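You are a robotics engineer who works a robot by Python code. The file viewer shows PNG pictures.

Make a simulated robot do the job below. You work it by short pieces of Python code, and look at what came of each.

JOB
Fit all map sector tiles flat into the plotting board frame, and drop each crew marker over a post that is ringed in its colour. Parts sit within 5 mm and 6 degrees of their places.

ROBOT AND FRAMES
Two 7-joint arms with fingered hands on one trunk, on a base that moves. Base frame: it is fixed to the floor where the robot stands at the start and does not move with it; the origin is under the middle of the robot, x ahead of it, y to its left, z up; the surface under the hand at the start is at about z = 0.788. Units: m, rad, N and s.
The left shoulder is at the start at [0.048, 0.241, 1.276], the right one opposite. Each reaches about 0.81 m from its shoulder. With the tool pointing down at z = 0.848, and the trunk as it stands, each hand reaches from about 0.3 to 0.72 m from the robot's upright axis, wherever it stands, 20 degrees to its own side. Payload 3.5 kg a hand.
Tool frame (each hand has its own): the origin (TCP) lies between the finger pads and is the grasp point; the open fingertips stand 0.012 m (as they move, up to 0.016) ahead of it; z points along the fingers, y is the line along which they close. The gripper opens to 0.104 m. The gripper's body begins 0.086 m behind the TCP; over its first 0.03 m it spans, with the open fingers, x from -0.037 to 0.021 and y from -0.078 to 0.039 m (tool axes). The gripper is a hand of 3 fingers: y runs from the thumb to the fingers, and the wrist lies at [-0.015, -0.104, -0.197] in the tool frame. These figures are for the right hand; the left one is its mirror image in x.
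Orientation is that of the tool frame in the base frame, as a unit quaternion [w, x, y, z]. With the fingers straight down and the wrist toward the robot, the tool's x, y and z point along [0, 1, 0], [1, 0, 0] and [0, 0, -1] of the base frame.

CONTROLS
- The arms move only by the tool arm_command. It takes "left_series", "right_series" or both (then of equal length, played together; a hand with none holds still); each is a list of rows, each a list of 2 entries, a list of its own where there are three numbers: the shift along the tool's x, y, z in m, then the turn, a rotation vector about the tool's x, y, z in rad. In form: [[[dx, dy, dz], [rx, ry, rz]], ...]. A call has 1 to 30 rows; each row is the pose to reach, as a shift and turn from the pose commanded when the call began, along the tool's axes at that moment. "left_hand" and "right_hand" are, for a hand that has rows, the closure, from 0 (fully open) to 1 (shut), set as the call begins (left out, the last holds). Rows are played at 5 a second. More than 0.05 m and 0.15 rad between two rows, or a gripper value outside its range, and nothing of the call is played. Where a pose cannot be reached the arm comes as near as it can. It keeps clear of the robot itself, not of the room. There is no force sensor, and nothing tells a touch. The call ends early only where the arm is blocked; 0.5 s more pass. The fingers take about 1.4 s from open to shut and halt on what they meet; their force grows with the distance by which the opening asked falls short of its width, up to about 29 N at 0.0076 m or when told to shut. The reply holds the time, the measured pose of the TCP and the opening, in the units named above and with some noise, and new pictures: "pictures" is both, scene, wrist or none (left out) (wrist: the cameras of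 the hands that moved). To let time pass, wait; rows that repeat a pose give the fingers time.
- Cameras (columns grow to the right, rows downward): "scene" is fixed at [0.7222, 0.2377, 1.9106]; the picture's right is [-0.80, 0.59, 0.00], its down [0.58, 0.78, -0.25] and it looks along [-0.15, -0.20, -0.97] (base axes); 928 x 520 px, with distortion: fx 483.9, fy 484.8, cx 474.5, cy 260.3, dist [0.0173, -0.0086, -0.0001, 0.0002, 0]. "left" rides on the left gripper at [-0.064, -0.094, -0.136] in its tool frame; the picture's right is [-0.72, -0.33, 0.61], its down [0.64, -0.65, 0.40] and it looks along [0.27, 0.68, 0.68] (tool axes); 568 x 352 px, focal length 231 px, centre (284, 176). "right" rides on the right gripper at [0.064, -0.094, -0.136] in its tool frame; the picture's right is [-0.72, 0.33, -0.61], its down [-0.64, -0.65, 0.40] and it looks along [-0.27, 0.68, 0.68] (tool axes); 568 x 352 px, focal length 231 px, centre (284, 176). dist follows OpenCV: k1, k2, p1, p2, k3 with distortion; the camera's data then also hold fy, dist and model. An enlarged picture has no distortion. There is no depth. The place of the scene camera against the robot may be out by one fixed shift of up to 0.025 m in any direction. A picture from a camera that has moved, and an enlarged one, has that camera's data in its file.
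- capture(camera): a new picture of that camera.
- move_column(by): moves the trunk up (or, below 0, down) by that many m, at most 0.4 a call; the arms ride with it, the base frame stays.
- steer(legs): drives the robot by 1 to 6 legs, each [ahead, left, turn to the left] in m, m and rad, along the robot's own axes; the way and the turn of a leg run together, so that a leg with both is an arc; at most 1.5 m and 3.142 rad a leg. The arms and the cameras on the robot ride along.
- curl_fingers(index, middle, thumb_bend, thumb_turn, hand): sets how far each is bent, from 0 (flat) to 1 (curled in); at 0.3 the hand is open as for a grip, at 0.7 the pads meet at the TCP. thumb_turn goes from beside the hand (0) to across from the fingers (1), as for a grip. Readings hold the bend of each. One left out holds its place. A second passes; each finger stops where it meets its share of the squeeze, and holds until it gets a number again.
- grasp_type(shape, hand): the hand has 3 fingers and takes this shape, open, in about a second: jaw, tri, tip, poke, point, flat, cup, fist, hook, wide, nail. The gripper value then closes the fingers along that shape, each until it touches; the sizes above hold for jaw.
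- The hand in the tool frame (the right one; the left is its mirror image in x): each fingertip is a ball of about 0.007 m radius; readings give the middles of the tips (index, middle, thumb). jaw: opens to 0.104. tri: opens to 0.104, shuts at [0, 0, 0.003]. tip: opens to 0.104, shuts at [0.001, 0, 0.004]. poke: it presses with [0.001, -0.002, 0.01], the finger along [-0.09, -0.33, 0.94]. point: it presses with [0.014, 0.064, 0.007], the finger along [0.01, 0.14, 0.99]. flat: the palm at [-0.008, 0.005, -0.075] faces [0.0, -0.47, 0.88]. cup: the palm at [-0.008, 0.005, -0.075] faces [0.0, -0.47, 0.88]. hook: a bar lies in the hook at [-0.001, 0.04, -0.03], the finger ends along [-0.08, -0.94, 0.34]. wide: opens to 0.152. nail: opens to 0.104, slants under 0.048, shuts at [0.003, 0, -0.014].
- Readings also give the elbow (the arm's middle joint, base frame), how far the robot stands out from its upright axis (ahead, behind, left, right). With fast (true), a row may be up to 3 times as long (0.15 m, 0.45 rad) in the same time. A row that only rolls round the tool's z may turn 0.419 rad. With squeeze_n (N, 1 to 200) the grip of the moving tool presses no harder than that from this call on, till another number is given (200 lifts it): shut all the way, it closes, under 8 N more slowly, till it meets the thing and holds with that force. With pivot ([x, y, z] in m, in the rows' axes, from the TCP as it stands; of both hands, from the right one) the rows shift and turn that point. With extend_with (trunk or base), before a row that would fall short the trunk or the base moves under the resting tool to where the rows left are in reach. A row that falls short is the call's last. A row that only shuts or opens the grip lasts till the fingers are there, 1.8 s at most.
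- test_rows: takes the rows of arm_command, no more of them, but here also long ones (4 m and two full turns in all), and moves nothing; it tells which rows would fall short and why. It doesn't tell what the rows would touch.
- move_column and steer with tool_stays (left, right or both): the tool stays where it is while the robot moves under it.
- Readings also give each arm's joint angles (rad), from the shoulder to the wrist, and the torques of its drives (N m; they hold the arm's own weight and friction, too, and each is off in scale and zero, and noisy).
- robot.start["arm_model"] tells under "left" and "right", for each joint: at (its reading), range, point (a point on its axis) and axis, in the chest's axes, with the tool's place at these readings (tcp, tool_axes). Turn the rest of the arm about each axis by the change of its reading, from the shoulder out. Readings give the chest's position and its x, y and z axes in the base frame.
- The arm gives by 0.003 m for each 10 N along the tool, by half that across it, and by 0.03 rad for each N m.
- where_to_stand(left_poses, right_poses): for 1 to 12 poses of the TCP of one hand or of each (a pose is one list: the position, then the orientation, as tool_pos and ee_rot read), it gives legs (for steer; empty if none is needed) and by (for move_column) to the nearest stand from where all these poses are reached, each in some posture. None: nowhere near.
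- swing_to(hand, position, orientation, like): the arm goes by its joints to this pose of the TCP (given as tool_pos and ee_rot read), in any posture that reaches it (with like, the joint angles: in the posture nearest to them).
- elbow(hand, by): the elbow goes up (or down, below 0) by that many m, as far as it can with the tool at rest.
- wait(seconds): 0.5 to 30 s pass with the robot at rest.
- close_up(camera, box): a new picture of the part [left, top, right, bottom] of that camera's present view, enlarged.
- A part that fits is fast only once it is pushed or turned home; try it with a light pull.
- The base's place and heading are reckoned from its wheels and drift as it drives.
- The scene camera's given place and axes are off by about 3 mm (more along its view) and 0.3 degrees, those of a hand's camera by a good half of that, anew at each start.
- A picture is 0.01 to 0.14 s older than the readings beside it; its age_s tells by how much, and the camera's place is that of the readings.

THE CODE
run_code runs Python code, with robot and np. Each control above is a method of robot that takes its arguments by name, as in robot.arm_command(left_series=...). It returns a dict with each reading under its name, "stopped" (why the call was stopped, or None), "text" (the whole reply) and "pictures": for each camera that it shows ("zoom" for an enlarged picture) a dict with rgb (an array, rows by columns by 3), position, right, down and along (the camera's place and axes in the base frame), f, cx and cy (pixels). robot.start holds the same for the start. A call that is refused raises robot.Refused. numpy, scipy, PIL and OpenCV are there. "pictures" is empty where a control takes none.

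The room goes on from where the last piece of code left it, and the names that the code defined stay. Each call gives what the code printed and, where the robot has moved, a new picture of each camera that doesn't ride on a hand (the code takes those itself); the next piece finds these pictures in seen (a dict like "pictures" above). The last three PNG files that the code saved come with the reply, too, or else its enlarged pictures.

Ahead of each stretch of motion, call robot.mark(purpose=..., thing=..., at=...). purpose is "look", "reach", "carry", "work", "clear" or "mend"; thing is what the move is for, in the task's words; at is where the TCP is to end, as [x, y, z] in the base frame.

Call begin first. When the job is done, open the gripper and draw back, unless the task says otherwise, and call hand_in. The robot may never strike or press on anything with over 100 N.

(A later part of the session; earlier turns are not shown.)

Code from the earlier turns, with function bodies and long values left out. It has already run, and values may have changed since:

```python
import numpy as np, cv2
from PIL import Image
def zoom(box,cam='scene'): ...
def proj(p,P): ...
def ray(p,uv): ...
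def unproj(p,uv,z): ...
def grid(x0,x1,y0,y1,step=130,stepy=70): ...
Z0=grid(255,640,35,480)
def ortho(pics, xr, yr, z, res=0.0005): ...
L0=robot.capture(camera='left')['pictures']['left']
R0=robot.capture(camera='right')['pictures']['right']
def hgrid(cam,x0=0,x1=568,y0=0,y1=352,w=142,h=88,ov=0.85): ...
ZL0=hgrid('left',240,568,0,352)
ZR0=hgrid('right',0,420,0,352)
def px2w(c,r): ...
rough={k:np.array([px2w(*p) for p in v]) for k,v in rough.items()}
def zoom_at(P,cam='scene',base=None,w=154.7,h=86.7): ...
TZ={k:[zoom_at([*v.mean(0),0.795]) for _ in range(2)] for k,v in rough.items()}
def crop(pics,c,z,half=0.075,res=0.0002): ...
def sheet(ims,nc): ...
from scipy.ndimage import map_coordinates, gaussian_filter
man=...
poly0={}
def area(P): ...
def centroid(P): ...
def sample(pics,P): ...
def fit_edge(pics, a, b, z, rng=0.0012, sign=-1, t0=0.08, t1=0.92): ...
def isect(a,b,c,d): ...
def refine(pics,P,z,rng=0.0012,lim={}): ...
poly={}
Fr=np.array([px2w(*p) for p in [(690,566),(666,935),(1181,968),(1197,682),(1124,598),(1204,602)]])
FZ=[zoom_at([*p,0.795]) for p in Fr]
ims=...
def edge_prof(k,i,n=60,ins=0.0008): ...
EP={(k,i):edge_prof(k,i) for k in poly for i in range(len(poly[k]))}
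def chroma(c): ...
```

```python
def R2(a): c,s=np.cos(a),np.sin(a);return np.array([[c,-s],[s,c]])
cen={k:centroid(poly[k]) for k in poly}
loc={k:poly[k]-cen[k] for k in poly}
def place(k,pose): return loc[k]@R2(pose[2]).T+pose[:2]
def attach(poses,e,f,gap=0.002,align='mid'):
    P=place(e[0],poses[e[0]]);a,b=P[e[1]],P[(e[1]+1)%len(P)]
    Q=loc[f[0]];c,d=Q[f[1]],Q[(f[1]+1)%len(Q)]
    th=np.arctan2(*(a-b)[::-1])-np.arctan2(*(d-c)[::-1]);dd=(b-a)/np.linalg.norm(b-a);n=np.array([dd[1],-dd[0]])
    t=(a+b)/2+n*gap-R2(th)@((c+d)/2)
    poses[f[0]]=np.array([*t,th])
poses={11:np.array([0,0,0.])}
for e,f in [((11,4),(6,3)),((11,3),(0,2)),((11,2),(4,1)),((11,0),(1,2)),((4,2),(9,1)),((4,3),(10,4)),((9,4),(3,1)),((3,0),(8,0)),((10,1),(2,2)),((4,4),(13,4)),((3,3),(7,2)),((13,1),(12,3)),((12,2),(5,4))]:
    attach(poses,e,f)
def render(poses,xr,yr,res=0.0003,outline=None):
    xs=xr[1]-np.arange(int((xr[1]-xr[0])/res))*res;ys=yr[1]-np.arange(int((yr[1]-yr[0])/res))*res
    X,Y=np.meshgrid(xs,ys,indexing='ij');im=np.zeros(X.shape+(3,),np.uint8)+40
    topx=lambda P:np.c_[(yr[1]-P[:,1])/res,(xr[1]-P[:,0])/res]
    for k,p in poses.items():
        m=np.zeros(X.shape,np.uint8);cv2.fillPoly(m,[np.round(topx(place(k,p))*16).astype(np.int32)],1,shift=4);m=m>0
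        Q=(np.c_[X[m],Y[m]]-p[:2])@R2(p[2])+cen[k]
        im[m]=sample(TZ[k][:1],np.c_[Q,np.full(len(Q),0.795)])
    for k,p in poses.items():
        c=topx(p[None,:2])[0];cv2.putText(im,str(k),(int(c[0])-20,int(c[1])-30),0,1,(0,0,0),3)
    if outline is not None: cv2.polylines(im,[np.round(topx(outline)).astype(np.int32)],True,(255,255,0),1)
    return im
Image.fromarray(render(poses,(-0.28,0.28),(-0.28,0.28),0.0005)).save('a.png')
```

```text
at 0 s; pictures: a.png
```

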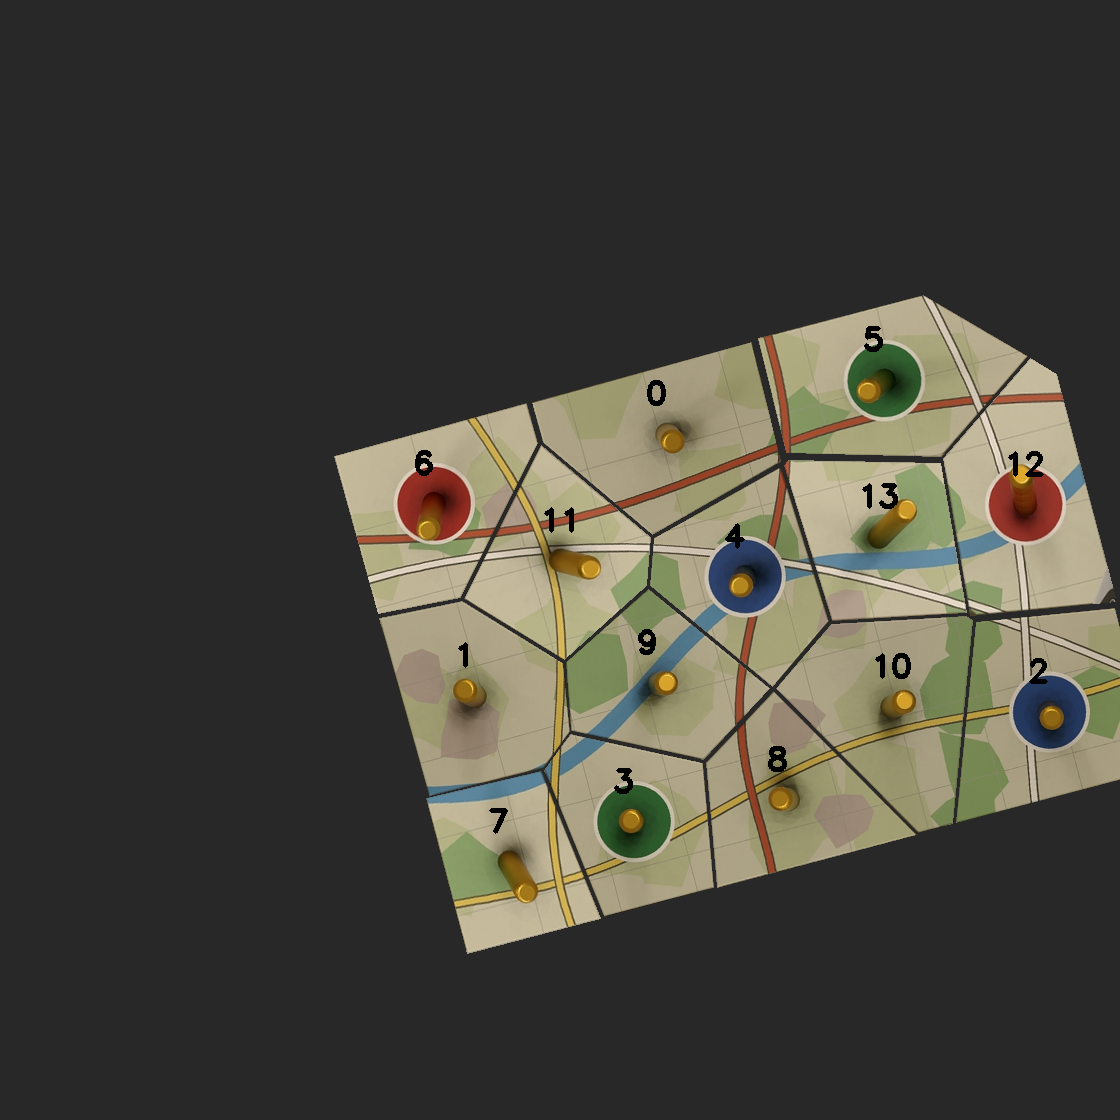

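```python
import time, os
print(os.cpu_count())
from scipy.spatial.transform import Rotation as Rot
from scipy.optimize import least_squares
TR=0.0004;TH=0.072;gq=np.arange(-TH,TH+1e-9,TR);GX,GY=np.meshgrid(gq,gq,indexing='ij');GQ=np.stack([GX,GY],-1)
def sdist(P,Q):  # signed distance inside convex CCW polygon (positive inside)
    d=np.full(Q.shape[:-1],1e9)
    for i in range(len(P)):
        a,b=P[i],P[(i+1)%len(P)];e=(b-a)/np.linalg.norm(b-a);d=np.minimum(d,(Q-a)@np.array([-e[1],e[0]]))
    return d
def rsample(pics,P):
    acc=np.zeros(P.shape[:2]+(3,),np.float32);W=np.zeros(P.shape[:2],np.float32)
    for p in pics:
        h,w=p['rgb'].shape[:2]
        c=proj(p,P[::P.shape[0]//6,::P.shape[1]//6])
        if c[...,0].max()<-100 or c[...,1].max()<-100 or c[...,0].min()>w+100 or c[...,1].min()>h+100: continue
        uv=proj(p,P).astype(np.float32)
        wt=np.clip(np.minimum(np.minimum(uv[...,0],w-1-uv[...,0]),np.minimum(uv[...,1],h-1-uv[...,1])),0,30)
        if wt.max()<=0: continue
        acc+=cv2.remap(p['rgb'],uv[...,0],uv[...,1],cv2.INTER_LINEAR)*wt[...,None];W+=wt
    return acc/np.maximum(W,1e-6)[...,None],W>0
def postmask(campos,c3,Q3,hp=0.045,rp=0.0075):
    # points Q3 hidden by a vertical post standing at c3
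    top=c3+[0,0,hp];t=(c3[2]-campos[2])/(top[2]-campos[2]);e=(campos+(top-campos)*t)[:2]-c3[:2]
    d=Q3[...,:2]-c3[:2];s=np.clip(d@e/(e@e+1e-12),0,1)
    return np.linalg.norm(d-s[...,None]*e,axis=-1)<rp*(1+s*(t-1))
TPL={}
def make_tpl(k,pics,z,c):
    Q3=np.concatenate([GQ+c,np.full(GX.shape+(1,),z)],-1)
    im,v=rsample(pics,Q3)
    m=v&(sdist(loc[k],GQ)>0.0007)&~postmask(np.asarray(pics[0]['position']),np.array([*c,z]),Q3)
    return im,m
for k in poly: TPL[k]=make_tpl(k,TZ[k],0.795,cen[k])
TPL[12]=(TPL[12][0],TPL[12][1]&(GY<0.042))
def nblur(I,m,s):
    mf=m.astype(np.float32);return cv2.GaussianBlur(I*mf[...,None],(0,0),s)/np.maximum(cv2.GaussianBlur(mf,(0,0),s),1e-4)[...,None]
def tileP(X,Q=GQ):
    # X: 4x4 pose of tile top
    return Q@X[:3,:2].T+X[:3,3]
def mkX(x,y,z,th):
    X=np.eye(4);X[:2,:2]=R2(th);X[:3,3]=[x,y,z];return X
def feat(im,m,s,hp=9):
    Lg=np.log(im+12).astype(np.float32);return nblur(Lg,m,s)-nblur(Lg,m,max(hp,s*3))
def track(pics,k,X,sig=(5,3,1.5,1.2),its=4,mask=None,dbg=None):
    # in-plane photometric alignment; returns pose, info
    T,mt=TPL[k];X=X.copy();cam=np.asarray(pics[0]['position'])
    for s in sig:
        for it in range(its):
            P=tileP(X);im,v=rsample(pics,P)
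            m=mt&v&~postmask(cam,X[:3,3],P)
            if mask is not None: m&=mask(P)
            if m.sum()<300: return X,dict(n=0,ncc=0)
            # occlusion from colour disagreement
            D=cv2.GaussianBlur(np.log(im+12).astype(np.float32)-np.log(T+12).astype(np.float32),(0,0),max(2.5,s*1.2))
            off=np.median(D[m&(im.sum(-1)>np.percentile(im.sum(-1)[m],55))],0);D=D-off
            lum=D.mean(-1);bad=(lum<-0.55)|(lum>0.35)|(np.abs(D[...,0]-D[...,2])>0.16+0.02*s)
            bad=cv2.dilate((bad&m).astype(np.uint8),np.ones((5,5),np.uint8))>0
            m2=m&~bad
            if m2.sum()<300: return X,dict(n=0,ncc=0)
            A=feat(T,m2,s);B=feat(im,m2,s);me=cv2.erode(m2.astype(np.uint8),np.ones((3,3),np.uint8))>0
            g=np.sqrt((A[me]**2).sum()/(B[me]**2).sum());B=B*g
            gx,gy=np.gradient((A+B)/2,TR,axis=(0,1))
            J=np.stack([gx[me],gy[me],gy[me]*GX[me][:,None]-gx[me]*GY[me][:,None]],-1).reshape(-1,3);r=(A-B)[me].ravel()
            sc=max(3*np.sqrt(np.mean(r**2)),0.02);w=1/(1+(r/sc)**2)
            H=J.T@(J*w[:,None]);d=np.linalg.solve(H,J.T@(w*r))
            X=X@mkX(d[0],d[1],0,d[2])
            if np.hypot(d[0],d[1])<1e-5*s and abs(d[2])<2e-4*s: break
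    ncc=(A[me]*B[me]).sum()/np.sqrt((A[me]**2).sum()*(B[me]**2).sum())
    sd=np.sqrt(np.diag(np.linalg.inv(H))*np.mean(r**2)*25)
    if dbg is not None:
        o=im.copy();o[~m2]*=0.45;o=np.clip(o,0,255).astype(np.uint8)[::-1,::-1].copy()
        cv2.polylines(o,[np.round((TH-loc[k][:,::-1])/TR*16).astype(np.int32)],True,(255,0,255),1,cv2.LINE_AA,4)
        cv2.putText(o,'%d %.2f'%(k,ncc),(5,25),0,0.8,(255,255,255),2);dbg.append(o)
    return X,dict(n=round(m2.sum()/mt.sum(),2),ncc=round(float(ncc),3),sd=(sd*[1e3,1e3,57.3]).round(2))
def xyth(X): return np.array([X[0,3],X[1,3],np.arctan2(X[1,0],X[0,0])])
t=time.time();dbg=[];obs0={}
gl={0:(583,169),1:(785,201),3:(566,373),4:(820,403),8:(308,618),9:(532,709),10:(532,887)}
gr={0:(593,173),1:(791,206),3:(575,374),4:(826,405),5:(1130,406),7:(1607,461)}
for nm,ZZ,g in (('left',ZL0,gl),('right',ZR0,gr)):
    for k,p in g.items():
        X,info=track(ZZ,k,mkX(*px2w(*p),0.795,0),dbg=dbg);obs0[nm,k]=X
        print(nm,k,((xyth(X)-[*cen[k],0])*[1e3,1e3,57.3]).round(2),info)
print(time.time()-t);Image.fromarray(sheet(dbg,5)).save('a.png')
```

```text
2
left 0 [9.65 8.45 0.44] {'n': np.float64(0.89), 'ncc': 0.806, 'sd': array([0.02, 0.02, 0.04])}
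left 1 [10.32  7.81  0.53] {'n': np.float64(0.93), 'ncc': 0.878, 'sd': array([0.02, 0.02, 0.05])}
left 3 [8.09 7.75 0.34] {'n': np.float64(0.91), 'ncc': 0.938, 'sd': array([0.02, 0.01, 0.05])}
left 4 [9.55 6.94 0.39] {'n': np.float64(0.83), 'ncc': 0.954, 'sd': array([0.01, 0.01, 0.02])}
left 8 [5.24 6.88 0.47] {'n': np.float64(0.91), 'ncc': 0.961, 'sd': array([0.01, 0.01, 0.02])}
left 9 [6.28 6.03 0.5 ] {'n': np.float64(0.88), 'ncc': 0.982, 'sd': array([0.01, 0.01, 0.02])}
left 10 [5.9  5.2  0.44] {'n': np.float64(0.95), 'ncc': 0.979, 'sd': array([0.01, 0.  , 0.01])}
right 0 [6.34 1.7  0.38] {'n': np.float64(0.9), 'ncc': 0.952, 'sd': array([0.02, 0.03, 0.03])}
right 1 [7.6  2.01 0.17] {'n': np.float64(0.93), 'ncc': 0.907, 'sd': array([0.01, 0.02, 0.04])}
right 3 [7.65 1.2  0.27] {'n': np.float64(0.91), 'ncc': 0.946, 'sd': array([0.02, 0.01, 0.05])}
right 4 [8.75 1.85 0.26] {'n': np.float64(0.81), 'ncc': 0.958, 'sd': array([0.01, 0.01, 0.02])}
right 5 [9.87 2.97 0.22] {'n': np.float64(0.92), 'ncc': 0.929, 'sd': array([0.01, 0.01, 0.02])}
right 7 [11.71  4.79  0.48] {'n': np.float64(0.87), 'ncc': 0.901, 'sd': array([0.02, 0.01, 0.04])}
16.107566833496094
at 0 s; pictures: a.png
```

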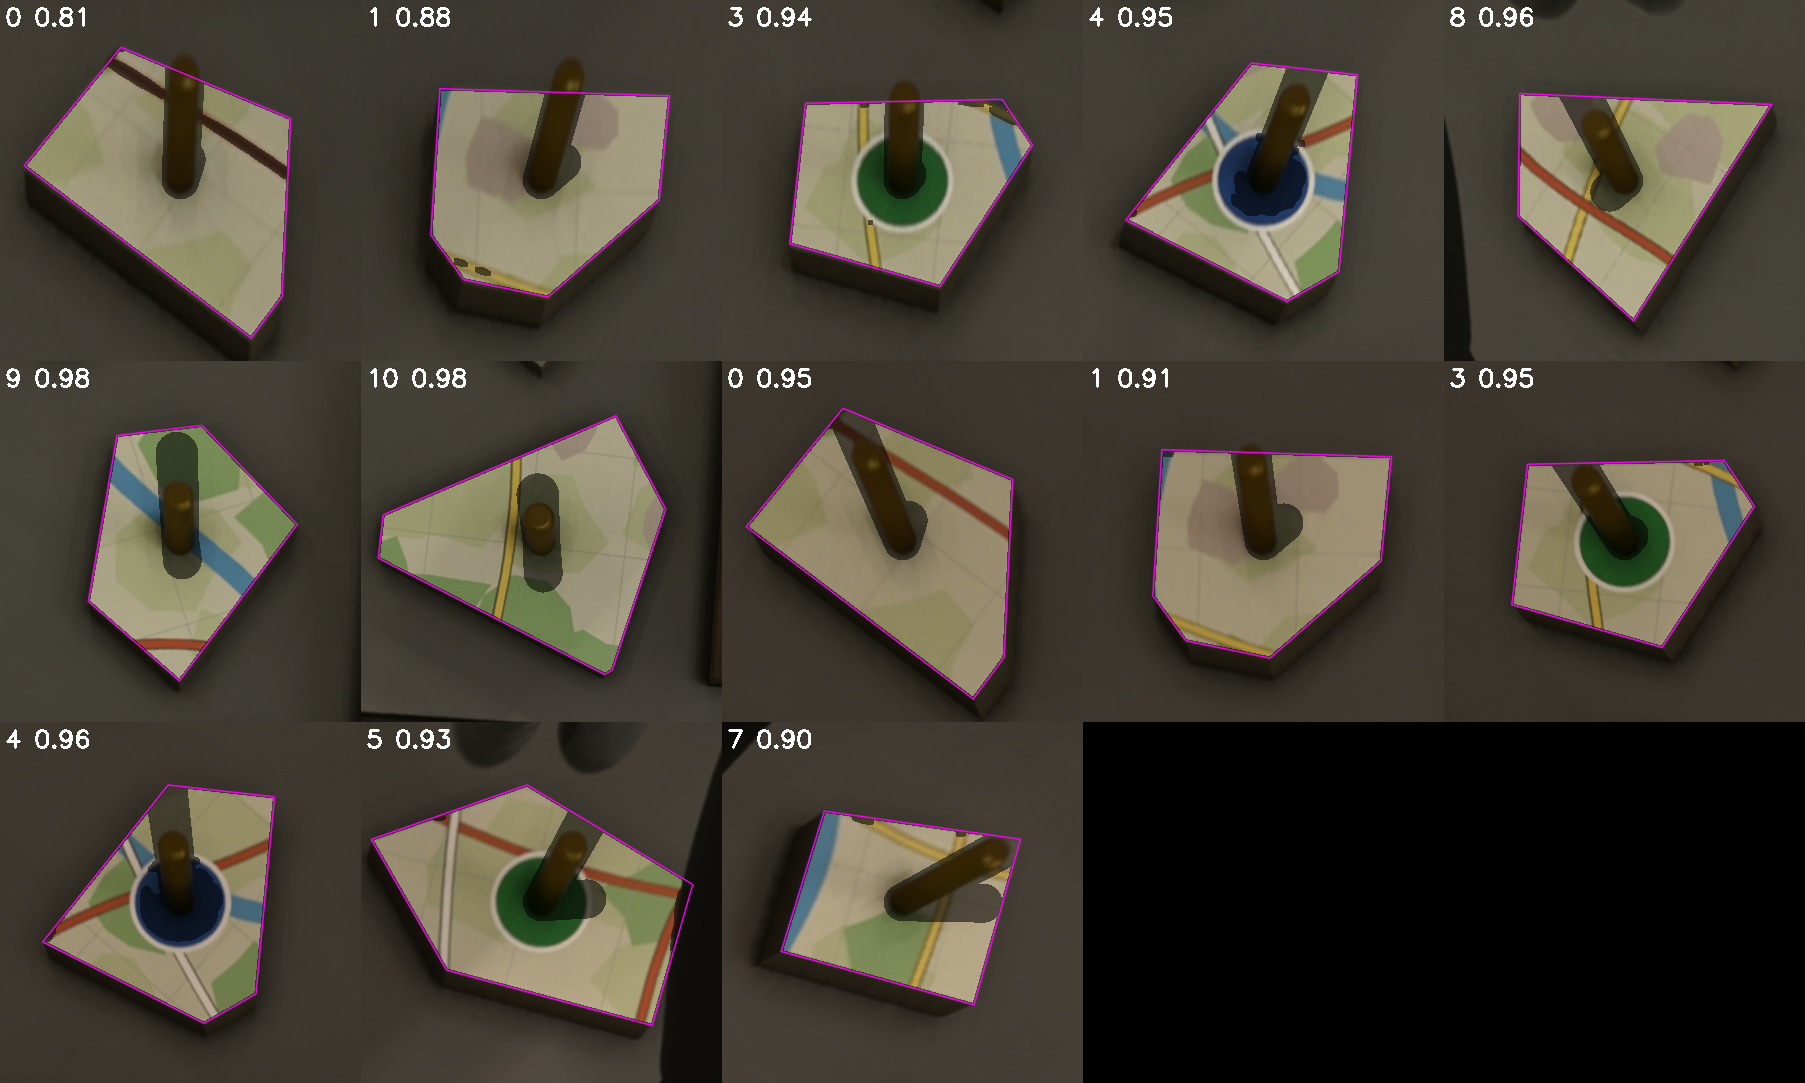

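```python
S0=robot.start
def Rq(q): return Rot.from_quat([q[1],q[2],q[3],q[0]]).as_matrix()
def toolT(r,h):
    T=np.eye(4);T[:3,:3]=Rq(r[h+'_ee_rot']);T[:3,3]=r[h+'_tool_pos'];return T
def adj(p,d):
    # correction d: shift(3) and rotvec(3), both in the camera's own axes
    q=dict(p);A=np.c_[p['right'],p['down'],p['along']];U,_,Vt=np.linalg.svd(A);A=U@Vt
    B=A@Rot.from_rotvec(d[3:]).as_matrix()
    q['position']=np.asarray(p['position'])+A@d[:3];q['right'],q['down'],q['along']=B.T;return q
SC=S0['pictures']['scene'];cams={'scene':SC,'left':L0,'right':R0}
# observations as pixels in base pictures
pix={('scene',k):proj(SC,[*cen[k],0.795]) for k in cen}
for (nm,k),X in obs0.items(): pix[nm,k]=proj(cams[nm],X[:3,3])
def ba(extra=None):
    def f(v):
        c={n:adj(cams[n],v[i*6:i*6+6]) for i,n in enumerate(cams)};zt=v[18];r=[]
        for (nm,k),uv in pix.items():
            if nm=='scene': continue
            a=unproj(c['scene'],pix['scene',k],zt);b=unproj(c[nm],uv,zt);r+=list((a-b)[:2]/0.0002)
        r+=list(v[0:3]/0.012)+list(v[3:6]/0.004)
        for i in (1,2): r+=list(v[i*6:i*6+3]/0.0015)+list(v[i*6+3:i*6+6]/0.003)
        r.append((zt-0.797)/0.01)
        if extra: r+=extra(c,zt)
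        return np.array(r)
    v=np.zeros(19);v[18]=0.795;s=least_squares(f,v,x_scale=1e-3);C=np.linalg.inv(s.jac.T@s.jac)
    print('res',s.fun.round(1));print((s.x*1e3).round(2));print('sd',(np.sqrt(np.diag(C))*1e3).round(2));return s.x
v=ba();SCc=adj(SC,v[:6]);print(SCc['position']-SC['position'])
ims=[]
for h in ('right','left'):
    T=toolT(S0,h)
    for ft in (np.mean(S0[h+'_fingertips'][:2],0),S0[h+'_fingertips'][2]):
        zz=zoom_at(T[:3,:3]@ft+T[:3,3],w=80,h=45);im=zz['rgb'].copy()
        for f_ in S0[h+'_fingertips']:
            P=T[:3,:3]@f_+T[:3,3]
            for cc,col in ((zz,(255,0,0)),(adj(zz,v[:6]),(0,255,0))):
                uv=proj(cc,P);rr=0.007*cc['f']/((P-cc['position'])@cc['along']);cv2.circle(im,(int(uv[0]),int(uv[1])),int(rr),col,1)
        ims.append(im)
Image.fromarray(sheet(ims,2)).save('a.png')
```

```text
res [-0.6  0.8  0.8 -0.3 -0.2 -0.4 -0.8 -0.4  0.4  0.3  0.3  0.2  0.2 -0.2
  1.3 -0.6 -0.6  1.5 -0.1 -0.5 -0.4 -0.1 -0.5 -0.1  0.3 -0.1 -0.8  0.5
 -1.2 -0.9  0.3 -1.4 -0.1 -0.8  0.4 -0.5  0.7  1.1 -0.6  0.4 -0.6  0.9
  0.5  0.4 -0.8]
[-9.2000e+00  5.9200e+00 -1.4540e+01 -3.4500e+00  1.0300e+00 -5.4400e+00
 -1.2000e-01 -1.1700e+00  5.5000e-01 -1.4900e+00  2.1400e+00  3.1900e+00
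 -9.1000e-01  6.6000e-01 -9.5000e-01  2.5900e+00  1.4900e+00  1.1100e+00
  7.8853e+02]
sd [3.2  3.06 5.52 2.35 2.53 1.83 1.19 1.34 1.15 1.3  1.01 1.33 1.28 1.13
 1.25 1.5  1.33 1.31 2.77]
[0.01297941 0.00208039 0.01258125]
at 0 s; pictures: a.png
```

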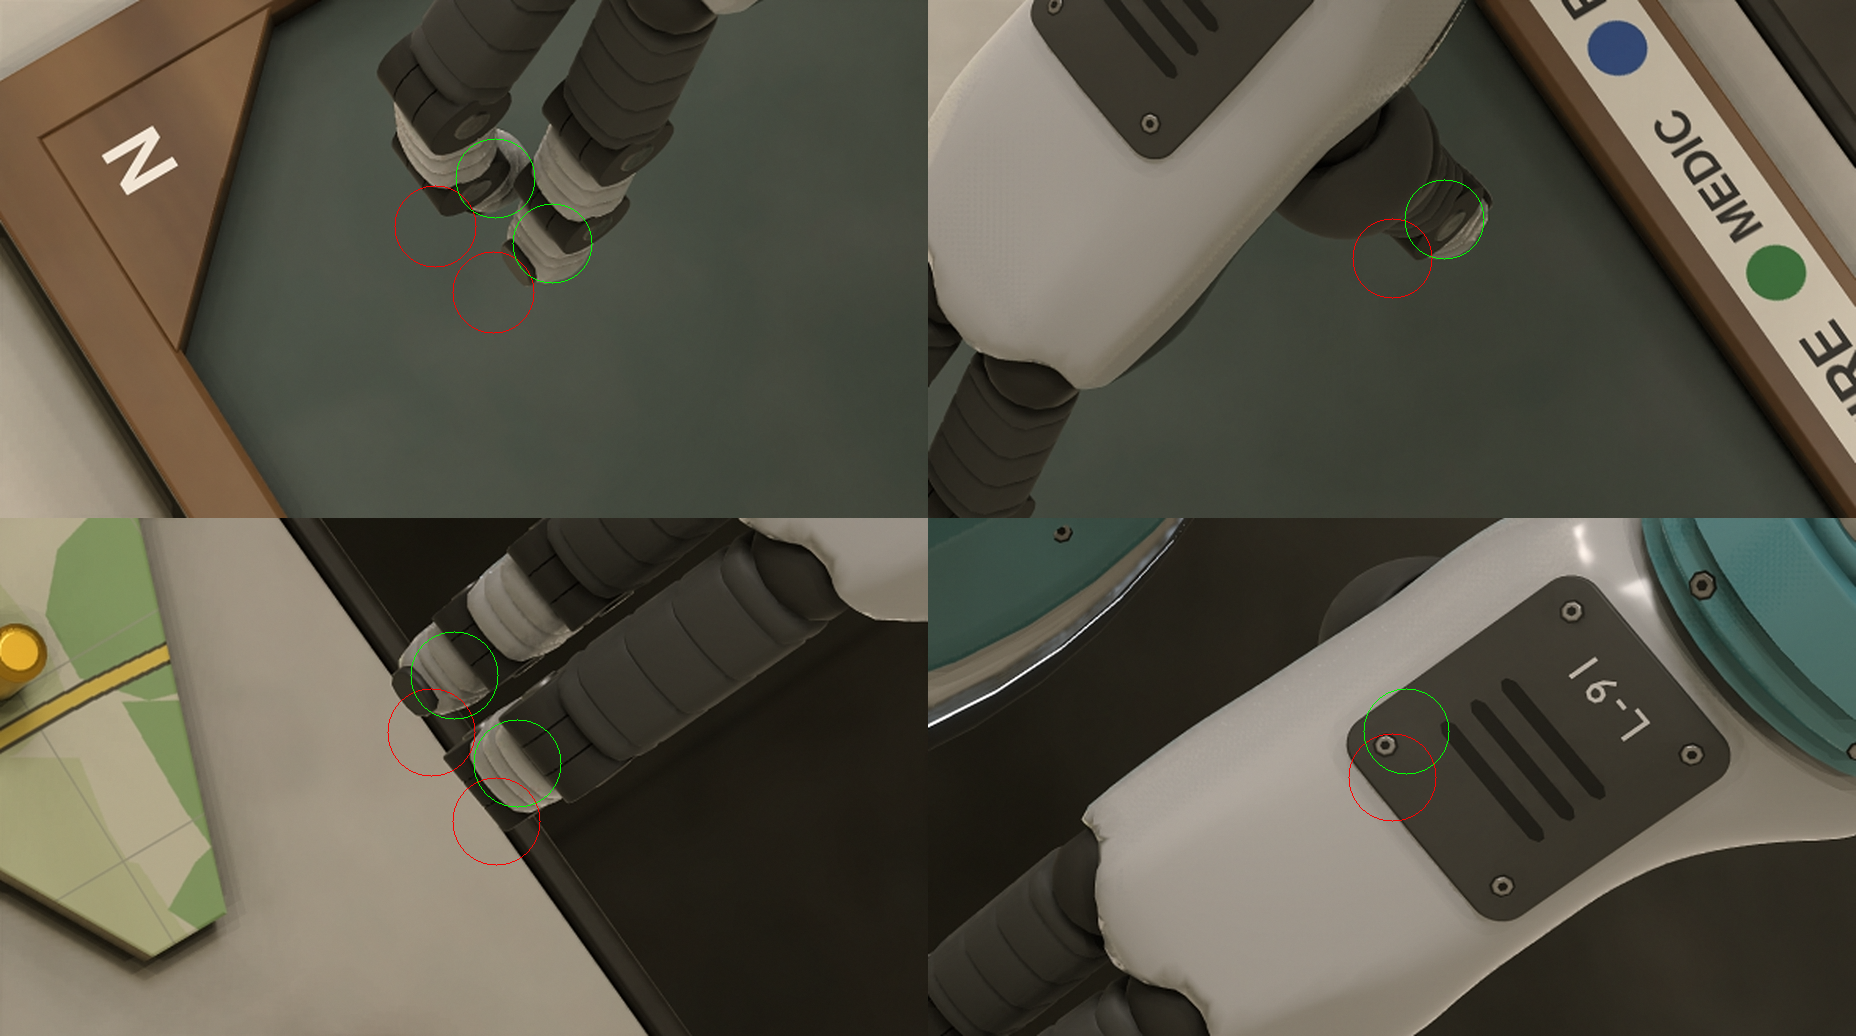

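```python
for i in range(4):
    r=robot.capture(camera='left');p=r['pictures']['left']
    print(r.keys() if i==0 else '',p['position'],p['along'],p['right'],r.get('left_tool_pos'),r.get('left_ee_rot'))
print(r['text'])
CAL={'scene':v[:6].copy(),'left':v[6:12].copy(),'right':v[12:18].copy()};ZT=v[18]
mk_px={'g1':(594,522),'b1':(470,577),'r1':(364,777),'r2':(372,899),'g2':(253,933),'b2':(1647,620)}
MZ={m:[zoom_at([*px2w(*p),0.795])] for m,p in mk_px.items()}
ims=[crop(MZ[m],px2w(*p),0.795,0.025,0.0001) for m,p in mk_px.items()]
Image.fromarray(sheet(ims,3)).save('a.png')
def hz(base,cam,P,w=94.7,h=58.7): return zoom_at(P,cam,base,w,h)
A=[hz(L0,'left',[0.652,0.278,0.80]),hz(L0,'left',[0.555,0.227,0.80]),hz(L0,'left',[0.79,0.203,0.80]),hz(R0,'right',[0.692,0.186,0.80]),hz(R0,'right',[0.767,0.021,0.80]),hz(R0,'right',[0.68,-0.54,0.80])]
Image.fromarray(sheet([a['rgb'] for a in A],3)).save('b.png')
```

```text
dict_keys(['stopped', 'text', 'taken', 'pictures']) [0.2864 0.214  1.1804] [ 0.6843  0.2698 -0.6774] [-0.3242 -0.7195 -0.6141] None None
 [0.2864 0.214  1.1804] [ 0.6843  0.2698 -0.6774] [-0.3242 -0.7195 -0.6141] None None
 [0.2864 0.214  1.1804] [ 0.6843  0.2698 -0.6774] [-0.3242 -0.7195 -0.6141] None None
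 [0.2864 0.214  1.1804] [ 0.6843  0.2698 -0.6774] [-0.3242 -0.7195 -0.6141] None None
taken
at 0 s; pictures: a.png, b.png
```

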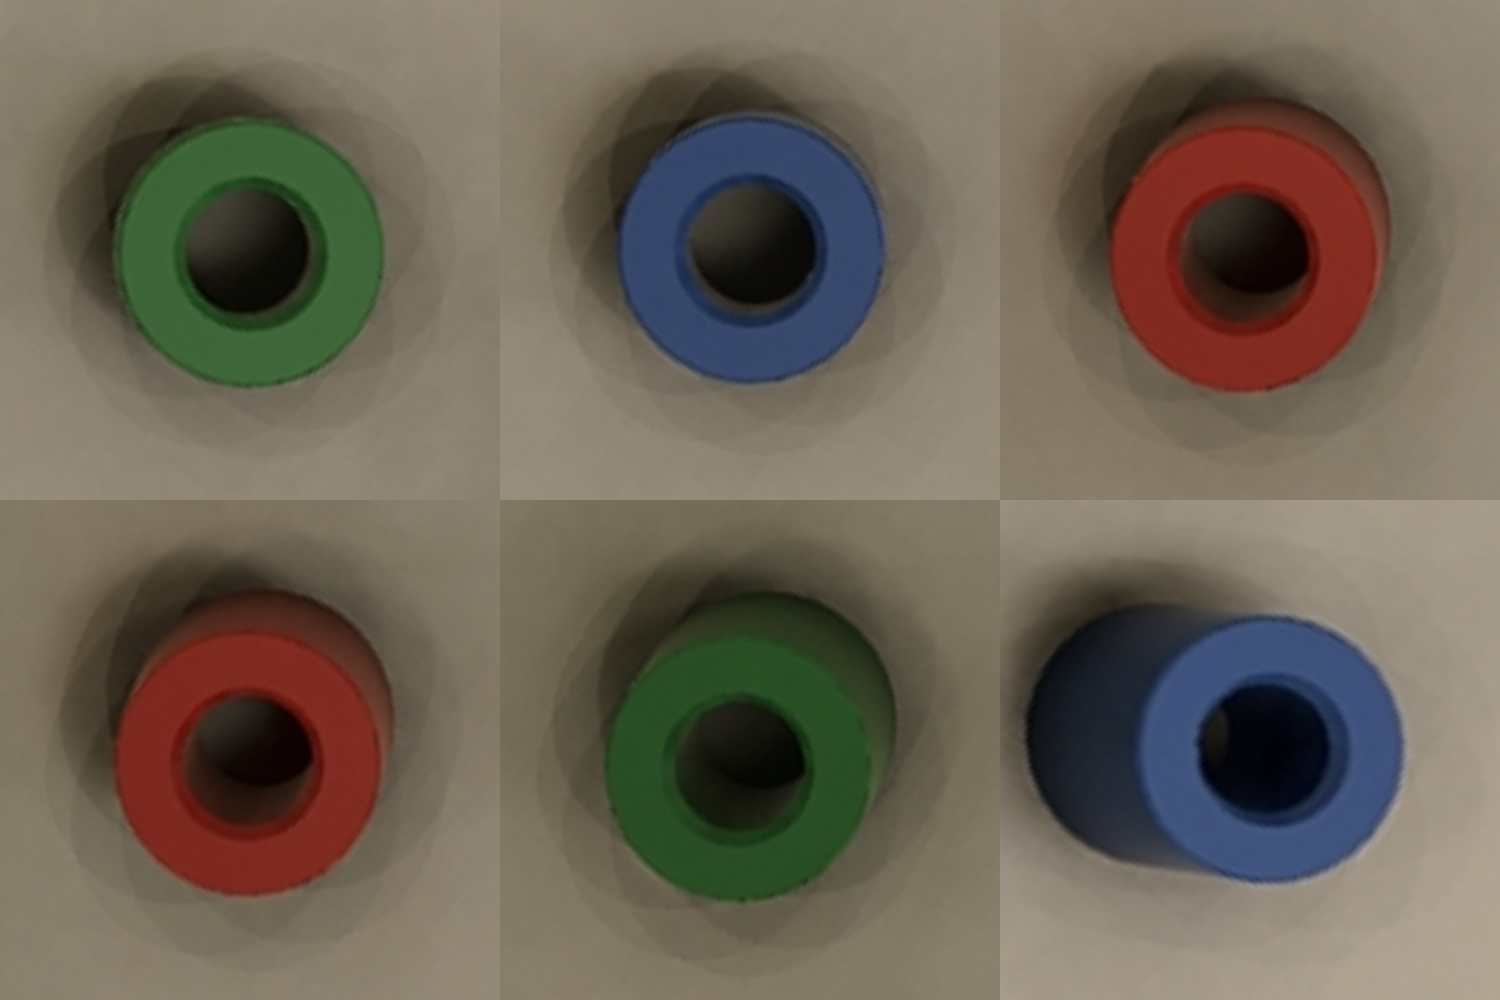

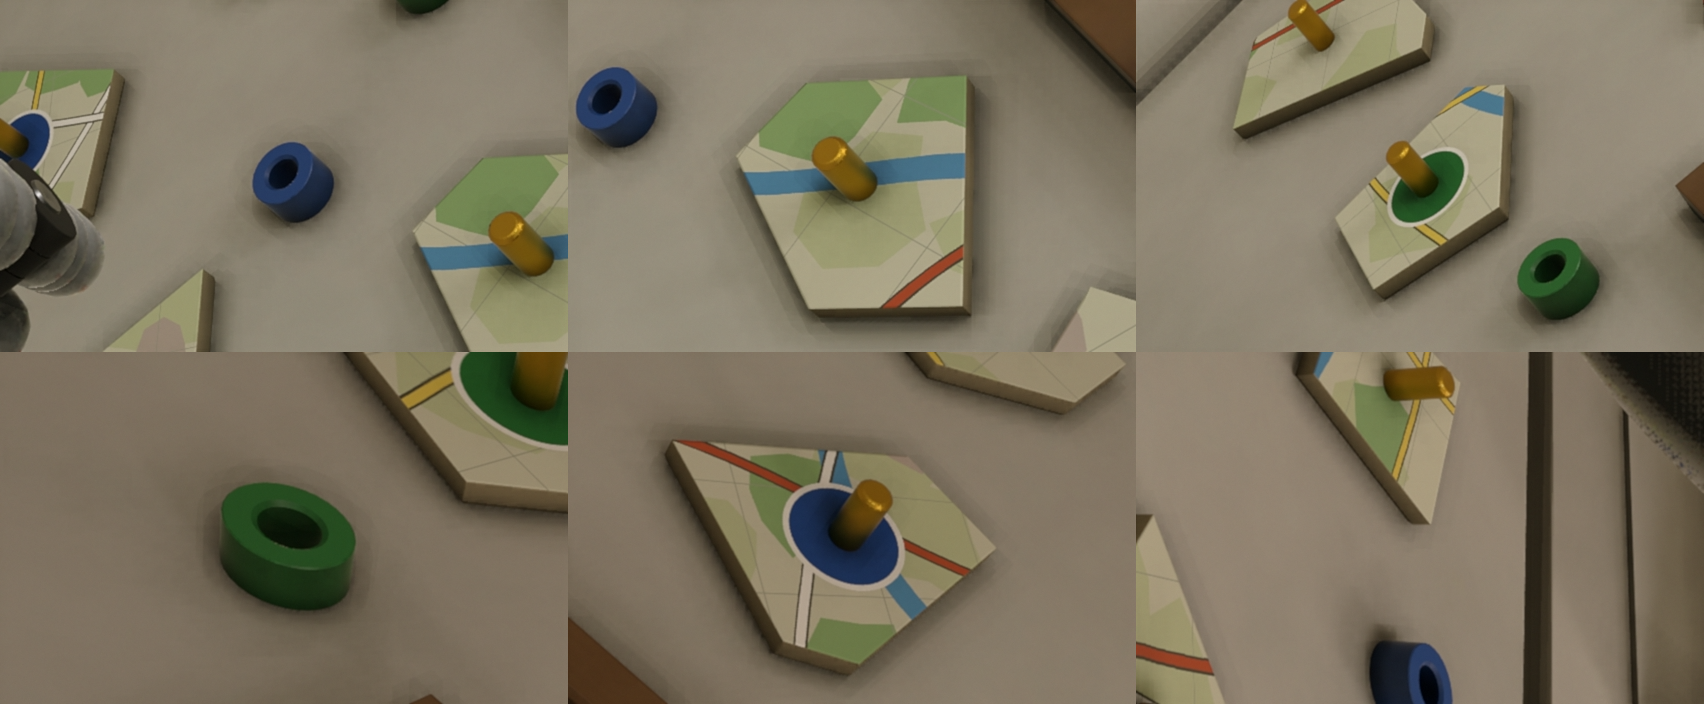

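```python
def cs(pics): return [adj(p,CAL['scene']) for p in pics]
def conv(P,z0=0.795,z1=None):
    return unproj(adj(SC,CAL['scene']),proj(SC,np.c_[P,np.full(len(P),z0)]),ZT if z1 is None else z1)[:,:2]
polypx={k:proj(SC,np.c_[poly[k],np.full(len(poly[k]),0.795)]) for k in poly}
Frc=conv(Fr);print(Frc)
def profile(pics,a,b,z,t0,t1,s0=-0.008,s1=0.034):
    L=np.linalg.norm(b-a);d=(b-a)/L;n=np.array([d[1],-d[0]])
    ts=np.linspace(t0,t1,80);ss=np.arange(s0,s1,0.00005)
    P=a+ts[:,None,None]*L*d+ss[None,:,None]*n
    return ss,sample(pics,np.concatenate([P,np.full(P.shape[:2]+(1,),z)],-1))
rows=[]
segs=[(0,1,0.05,0.95),(1,2,0.05,0.85),(2,3,0.6,0.97),(3,4,0.1,0.9),(4,0,0.05,0.95)]
for i,j,t0,t1 in segs:
    ss,I=profile(cs(Z0+FZ),Frc[i],Frc[j],ZT,t0,t1)
    im=np.clip(I*1.8,0,255).astype(np.uint8);im=cv2.resize(im,None,fx=2,fy=2)
    for s in range(-8,34): cv2.line(im,((s+8)*40,0),((s+8)*40,14 if s%5==0 else 6),(255,255,0) if s==0 else (255,255,255),1)
    rows.append(im)
Image.fromarray(np.vstack(rows)).save('a.png')
```

```text
[[ 0.6664242   0.12149104]
 [ 0.40371897  0.1372471 ]
 [ 0.38253906 -0.22872726]
 [ 0.58587055 -0.23906833]
 [ 0.64529495 -0.18697489]
 [ 0.64275477 -0.24375171]]
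at 0 s; pictures: a.png
```

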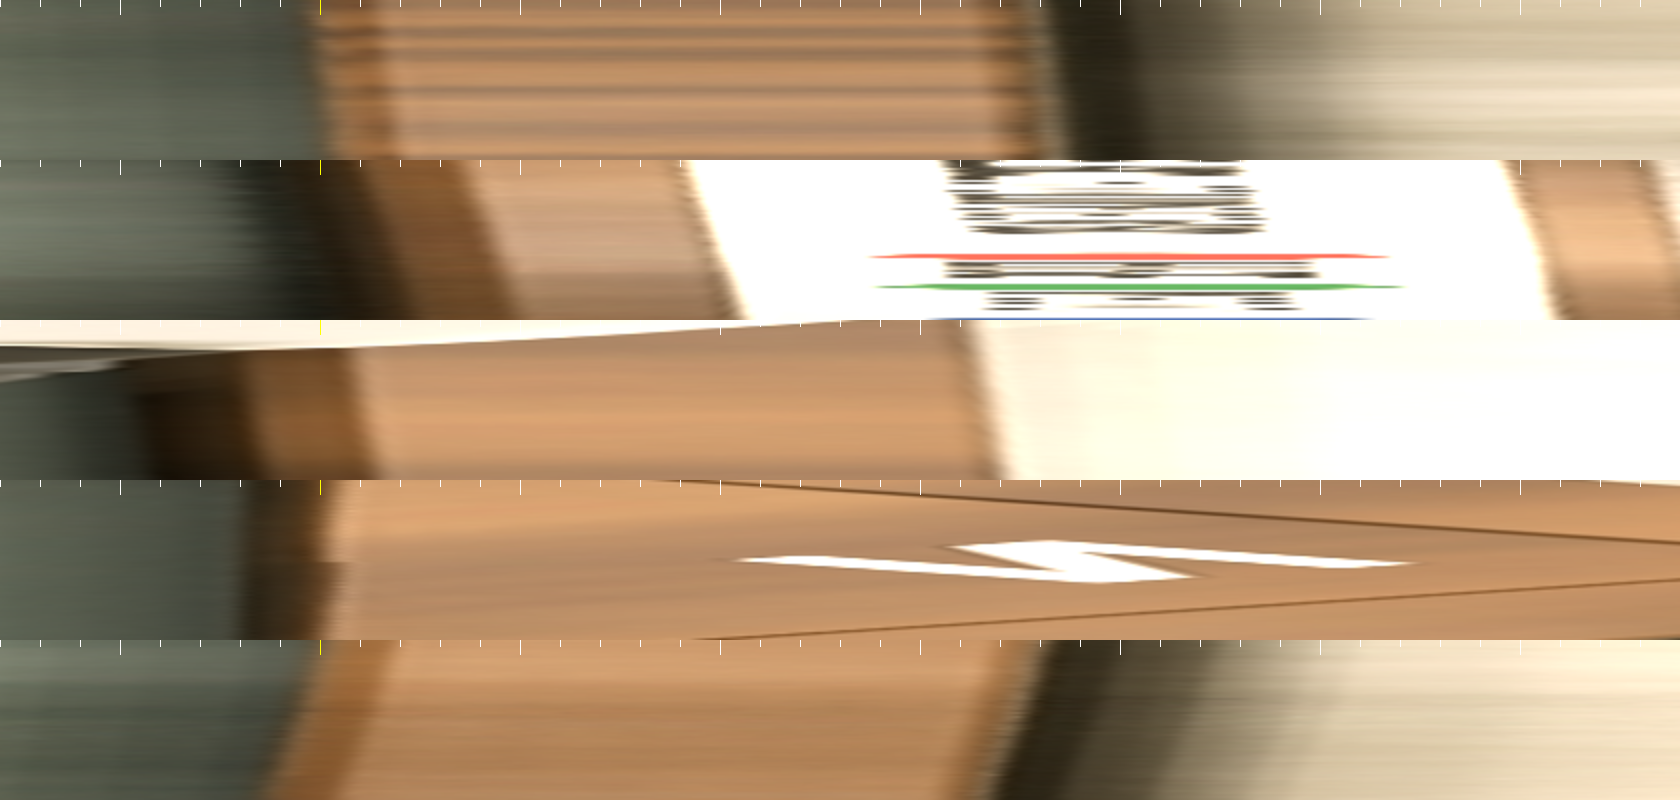

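```python
def tri(obs):
    A=np.zeros((3,3));b=np.zeros(3)
    for p,uv in obs:
        d=ray(p,uv);d/=np.linalg.norm(d);M=np.eye(3)-np.outer(d,d);A+=M;b+=M@p['position']
    P=np.linalg.solve(A,b);return P,[float(np.linalg.norm(np.cross(ray(p,uv)/np.linalg.norm(ray(p,uv)),P-p['position'])).round(5)) for p,uv in obs]
def o_(nm,c,col,row,half=0.04,res=0.00015):
    return (adj(cams[nm],CAL[nm]),proj(cams[nm],[c[0]+half-row*res,c[1]+half-col*res,0.795]))
print(ZT)
print(tri([o_('scene',Fr[0],160,153),o_('left',Fr[0],123,57),o_('right',Fr[0],133,68)]))
print(tri([o_('scene',Fr[1],232,325),o_('left',Fr[1],202,252)]))
print(tri([o_('scene',Fr[1],223,457),o_('left',Fr[1],193,386)]))
print(tri([o_('scene',Fr[4],260,260),o_('right',Fr[4],250,160)]))
# chamfer lower-edge points, stored as scene pixels
SCc=adj(SC,CAL['scene'])
def onseg(i,j,t,s):
    a,b=Frc[i],Frc[j];d=(b-a)/np.linalg.norm(b-a);return proj(SCc,[*(a+t*(b-a)+s*1e-3*np.array([d[1],-d[0]])),ZT])
FRpx={'left':[onseg(0,1,.05,-.15),onseg(0,1,.95,.3)],'near':[onseg(1,2,.05,.9),onseg(1,2,.85,2.3)],'right':[onseg(2,3,.68,-2.05),onseg(2,3,.97,-1.5)],'far':[onseg(4,0,.05,.3),onseg(4,0,.95,-1.4)],'cut':[onseg(3,4,.1,-1.85),onseg(3,4,.9,-2.0)]}
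for dz in (0.0,0.002,0.004):
    Lns={n:unproj(SCc,np.array(p),ZT+dz-(0.0065 if n=='cut' else 0))[:,:2] for n,p in FRpx.items()}
    nm=['left','near','right','far'];C=np.array([isect(*Lns[nm[i-1]],*Lns[nm[i]]) for i in range(4)])
    E=np.roll(C,-1,0)-C;print(dz,C.round(4).tolist(),np.linalg.norm(E,axis=1).round(4),np.degrees(np.arctan2(E[:,1],E[:,0])).round(2))
```

```text
0.7885307733366356
(array([0.68390007, 0.13816479, 0.79481053]), [0.00024, 0.00028, 5e-05])
(array([0.39706734, 0.14330093, 0.79600486]), [0.00017, 0.00017])
(array([0.3770567 , 0.14461281, 0.79595096]), [0.00023, 0.00023])
(array([ 0.64687798, -0.18322735,  0.79592209]), [4e-05, 4e-05])
0.0 [[0.6649, 0.1214], [0.4029, 0.1376], [0.3802, -0.2252], [0.6423, -0.241]] [0.2625 0.3636 0.2626 0.3631] [176.46 -93.59  -3.45  86.43]
0.002 [[0.665, 0.1216], [0.4035, 0.1378], [0.3808, -0.2244], [0.6425, -0.2402]] [0.262  0.3629 0.2621 0.3625] [176.46 -93.59  -3.45  86.43]
0.004 [[0.6652, 0.1218], [0.4041, 0.138], [0.3814, -0.2236], [0.6426, -0.2393]] [0.2616 0.3623 0.2617 0.3619] [176.46 -93.59  -3.45  86.43]
at 0 s; pictures: none, as the robot has not moved
```

```python
v=ba(lambda c,zt:[(zt-0.7895)/0.001])
CAL={'scene':v[:6].copy(),'left':v[6:12].copy(),'right':v[12:18].copy()};ZT=v[18]
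def rebuild():
    global SCc,poly,cen,loc,FRAME,TPL
    SCc=adj(SC,CAL['scene'])
    poly={k:unproj(SCc,polypx[k],ZT)[:,:2] for k in polypx}
    cen={k:centroid(poly[k]) for k in poly};loc={k:poly[k]-cen[k] for k in poly}
    Lns={n:unproj(SCc,np.array(p),ZT+(-0.0015 if n=='cut' else 0.005))[:,:2] for n,p in FRpx.items()}
    nm=['left','near','right','cut','far'];FRAME=np.array([isect(*Lns[nm[i-1]],*Lns[nm[i]]) for i in range(5)])
    for k in poly: TPL[k]=make_tpl(k,cs(TZ[k]),ZT,cen[k])
    TPL[12]=(TPL[12][0],TPL[12][1]&(GY<0.042))
rebuild();print(FRAME.round(4))
# bring the virtual assembly into the frame
P6=place(6,poses[6]);P7=place(7,poses[7])
a=P6[1];b=P7[1];print(a,b)
th=np.arctan2(*(FRAME[1]-FRAME[0])[::-1])-np.arctan2(*(b-a)[::-1]);tt=FRAME[0]-R2(th)@a
tgt={k:np.array([*(R2(th)@p[:2]+tt),p[2]+th]) for k,p in poses.items()}
def edges(P): return [(P[i],P[(i+1)%len(P)]) for i in range(len(P))]
def find_adj(tgt,tol=0.005):
    A=[];B=[]
    for k in tgt:
        for i,(a,b) in enumerate(edges(place(k,tgt[k]))):
            if np.linalg.norm(b-a)<0.01: continue
            d=(b-a)/np.linalg.norm(b-a);n=np.array([d[1],-d[0]])
            for j,(c,e) in enumerate(edges(FRAME)):
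                f=(e-c)/np.linalg.norm(e-c)
                if f@d>0.99 and abs(((a+b)/2-c)@np.array([f[1],-f[0]]))<0.008: B.append((k,i,j))
            for m in tgt:
                if m<=k: continue
                for j,(c,e) in enumerate(edges(place(m,tgt[m]))):
                    f=(e-c)/np.linalg.norm(e-c)
                    if f@d<-0.99 and np.linalg.norm((c+e)/2-(a+b)/2)<0.008 and np.linalg.norm(e-c)>0.01: A.append((k,i,m,j))
    return A,B
ADJ,BND=find_adj(tgt);print(len(ADJ),len(BND))
def dline(P,a,b): d=(b-a)/np.linalg.norm(b-a);return (P-a)@np.array([d[1],-d[0]])
def solve_tgt():
    ks=sorted(tgt)
    def f(x):
        E={k:edges(place(k,x[3*i:3*i+3])) for i,k in enumerate(ks)};r=[]
        for k,i,m,j in ADJ:
            a,b=E[k][i];c,e=E[m][j]
            if np.linalg.norm(b-a)<np.linalg.norm(e-c): a,b,c,e=c,e,a,b
            r+=list(dline(np.array([c,e]),a,b)-x[-2])
        for k,i,j in BND: r+=list((-dline(np.array(E[k][i]),*edges(FRAME)[j])-x[-1])*(0.3 if j==3 else 1))
        return np.array(r)
    s=least_squares(f,np.r_[np.concatenate([tgt[k] for k in ks]),0.001,0.001],loss='soft_l1',f_scale=0.0002,x_scale=1e-3)
    print('gap tile-tile %.2f tile-frame %.2f'%tuple(s.x[-2:]*1e3),'res',(s.fun*1e3).round(2))
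    return {k:s.x[3*i:3*i+3].copy() for i,k in enumerate(ks)}
tgt=solve_tgt()
wrap=lambda a:(a+np.pi)%(2*np.pi)-np.pi
for k in tgt: tgt[k][2]=wrap(tgt[k][2]);print(k,cen[k].round(4),'->',tgt[k][:2].round(4),'turn %.1f'%np.degrees(tgt[k][2]))
TZraw=TZ;TZ={k:cs(z) for k,z in TZraw.items()}
def render(poses,xr,yr,res=0.0003,outline=None):
    xs=xr[1]-np.arange(int((xr[1]-xr[0])/res))*res;ys=yr[1]-np.arange(int((yr[1]-yr[0])/res))*res
    X,Y=np.meshgrid(xs,ys,indexing='ij');im=np.zeros(X.shape+(3,),np.uint8)+40
    topx=lambda P:np.c_[(yr[1]-P[:,1])/res,(xr[1]-P[:,0])/res]
    for k,p in poses.items():
        m=sdist(place(k,p),np.stack([X,Y],-1))>0
        Q=(np.c_[X[m],Y[m]]-p[:2])@R2(p[2])+cen[k]
        im[m]=sample(TZ[k][:1],np.c_[Q,np.full(len(Q),ZT)])
    for k,p in poses.items():
        c=topx(p[None,:2])[0];cv2.putText(im,str(k),(int(c[0])-20,int(c[1])-30),0,1,(0,0,0),3)
    if outline is not None: cv2.polylines(im,[np.round(topx(outline)*16).astype(np.int32)],True,(255,255,0),1,cv2.LINE_AA,4)
    return im
Image.fromarray(render(tgt,(0.37,0.68),(-0.25,0.15),0.00025,FRAME)).save('a.png')
TZ=TZraw
```

```text
res [-0.6  0.8  0.7 -0.3 -0.1 -0.4 -0.8 -0.4  0.4  0.3  0.3  0.2  0.2 -0.3
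  1.3 -0.6 -0.6  1.5 -0.1 -0.5 -0.4 -0.1 -0.5 -0.1  0.3 -0.1 -0.7  0.5
 -1.1 -0.9  0.3 -1.4 -0.1 -1.   0.3 -0.5  0.7  1.1 -0.7  0.4 -0.8  0.9
  0.5  0.4 -0.8 -0.1]
[-8.9100e+00  5.4900e+00 -1.3150e+01 -3.5800e+00  1.1300e+00 -5.4600e+00
 -9.0000e-02 -1.4300e+00  5.2000e-01 -1.4600e+00  2.1400e+00  3.1900e+00
 -1.0100e+00  5.6000e-01 -1.1900e+00  2.6400e+00  1.4500e+00  1.1300e+00
  7.8939e+02]
sd [3.07 2.77 3.53 2.32 2.51 1.83 1.18 1.08 1.14 1.3  1.02 1.33 1.24 1.1
 1.02 1.49 1.32 1.31 0.94]
[[ 0.6647  0.1219]
 [ 0.4043  0.138 ]
 [ 0.3817 -0.2226]
 [ 0.5872 -0.2349]
 [ 0.6456 -0.1834]]
[0.05224128 0.11363371] [-0.19682667  0.04653909]
26 15
gap tile-tile 1.13 tile-frame 0.86 res [-0.02  0.02  0.    0.07 -0.01 -0.07  0.04 -0.06 -0.39  0.64 -0.09  0.19
 -0.03 -0.02 -0.01  0.04 -0.04  0.03 -0.2   0.37  0.17 -0.09 -0.08  0.05
 -0.02  0.07 -0.06  0.06 -0.03 -0.01 -0.1   0.05 -0.    0.03 -0.06 -0.04
 -0.03 -0.01 -0.    0.05 -0.01  0.04 -0.   -0.02  0.1  -0.02  0.07 -0.08
 -0.08  0.04  0.02 -0.05  0.02  0.03 -0.    0.07 -0.09  0.02 -0.02  0.08
 -0.09  0.03  0.01 -0.07  0.05  0.01  0.05  0.02 -0.07  0.07 -0.01 -0.03
  0.03 -0.04  0.07 -0.09 -0.   -0.01  0.04  0.04 -0.01 -0.06]
0 [0.9379 0.1906] -> [ 0.6201 -0.0399] turn -146.6
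1 [0.914  0.0484] -> [0.5271 0.0935] turn 88.0
2 [0.7892 0.3731] -> [ 0.4279 -0.1788] turn 116.7
3 [0.7942 0.2022] -> [0.4416 0.037 ] turn 92.4
4 [0.7721 0.0231] -> [ 0.5403 -0.0543] turn -142.6
5 [ 0.7707 -0.1931] -> [ 0.6103 -0.1506] turn -168.8
6 [ 0.742  -0.3552] -> [0.6248 0.0814] turn -122.0
7 [ 0.7325 -0.532 ] -> [0.442  0.1025] turn -78.3
8 [0.6222 0.3855] -> [ 0.428 -0.04 ] turn -61.3
9 [0.5577 0.2266] -> [0.5034 0.0037] turn 69.0
10 [0.4304 0.2263] -> [ 0.4552 -0.1044] turn 93.1
11 [ 0.5673 -0.4175] -> [0.5773 0.0308] turn -19.2
12 [ 0.421  -0.3357] -> [ 0.529  -0.1985] turn 109.1
13 [ 0.3905 -0.5322] -> [ 0.5382 -0.1241] turn 50.7
at 0 s; pictures: a.png
```

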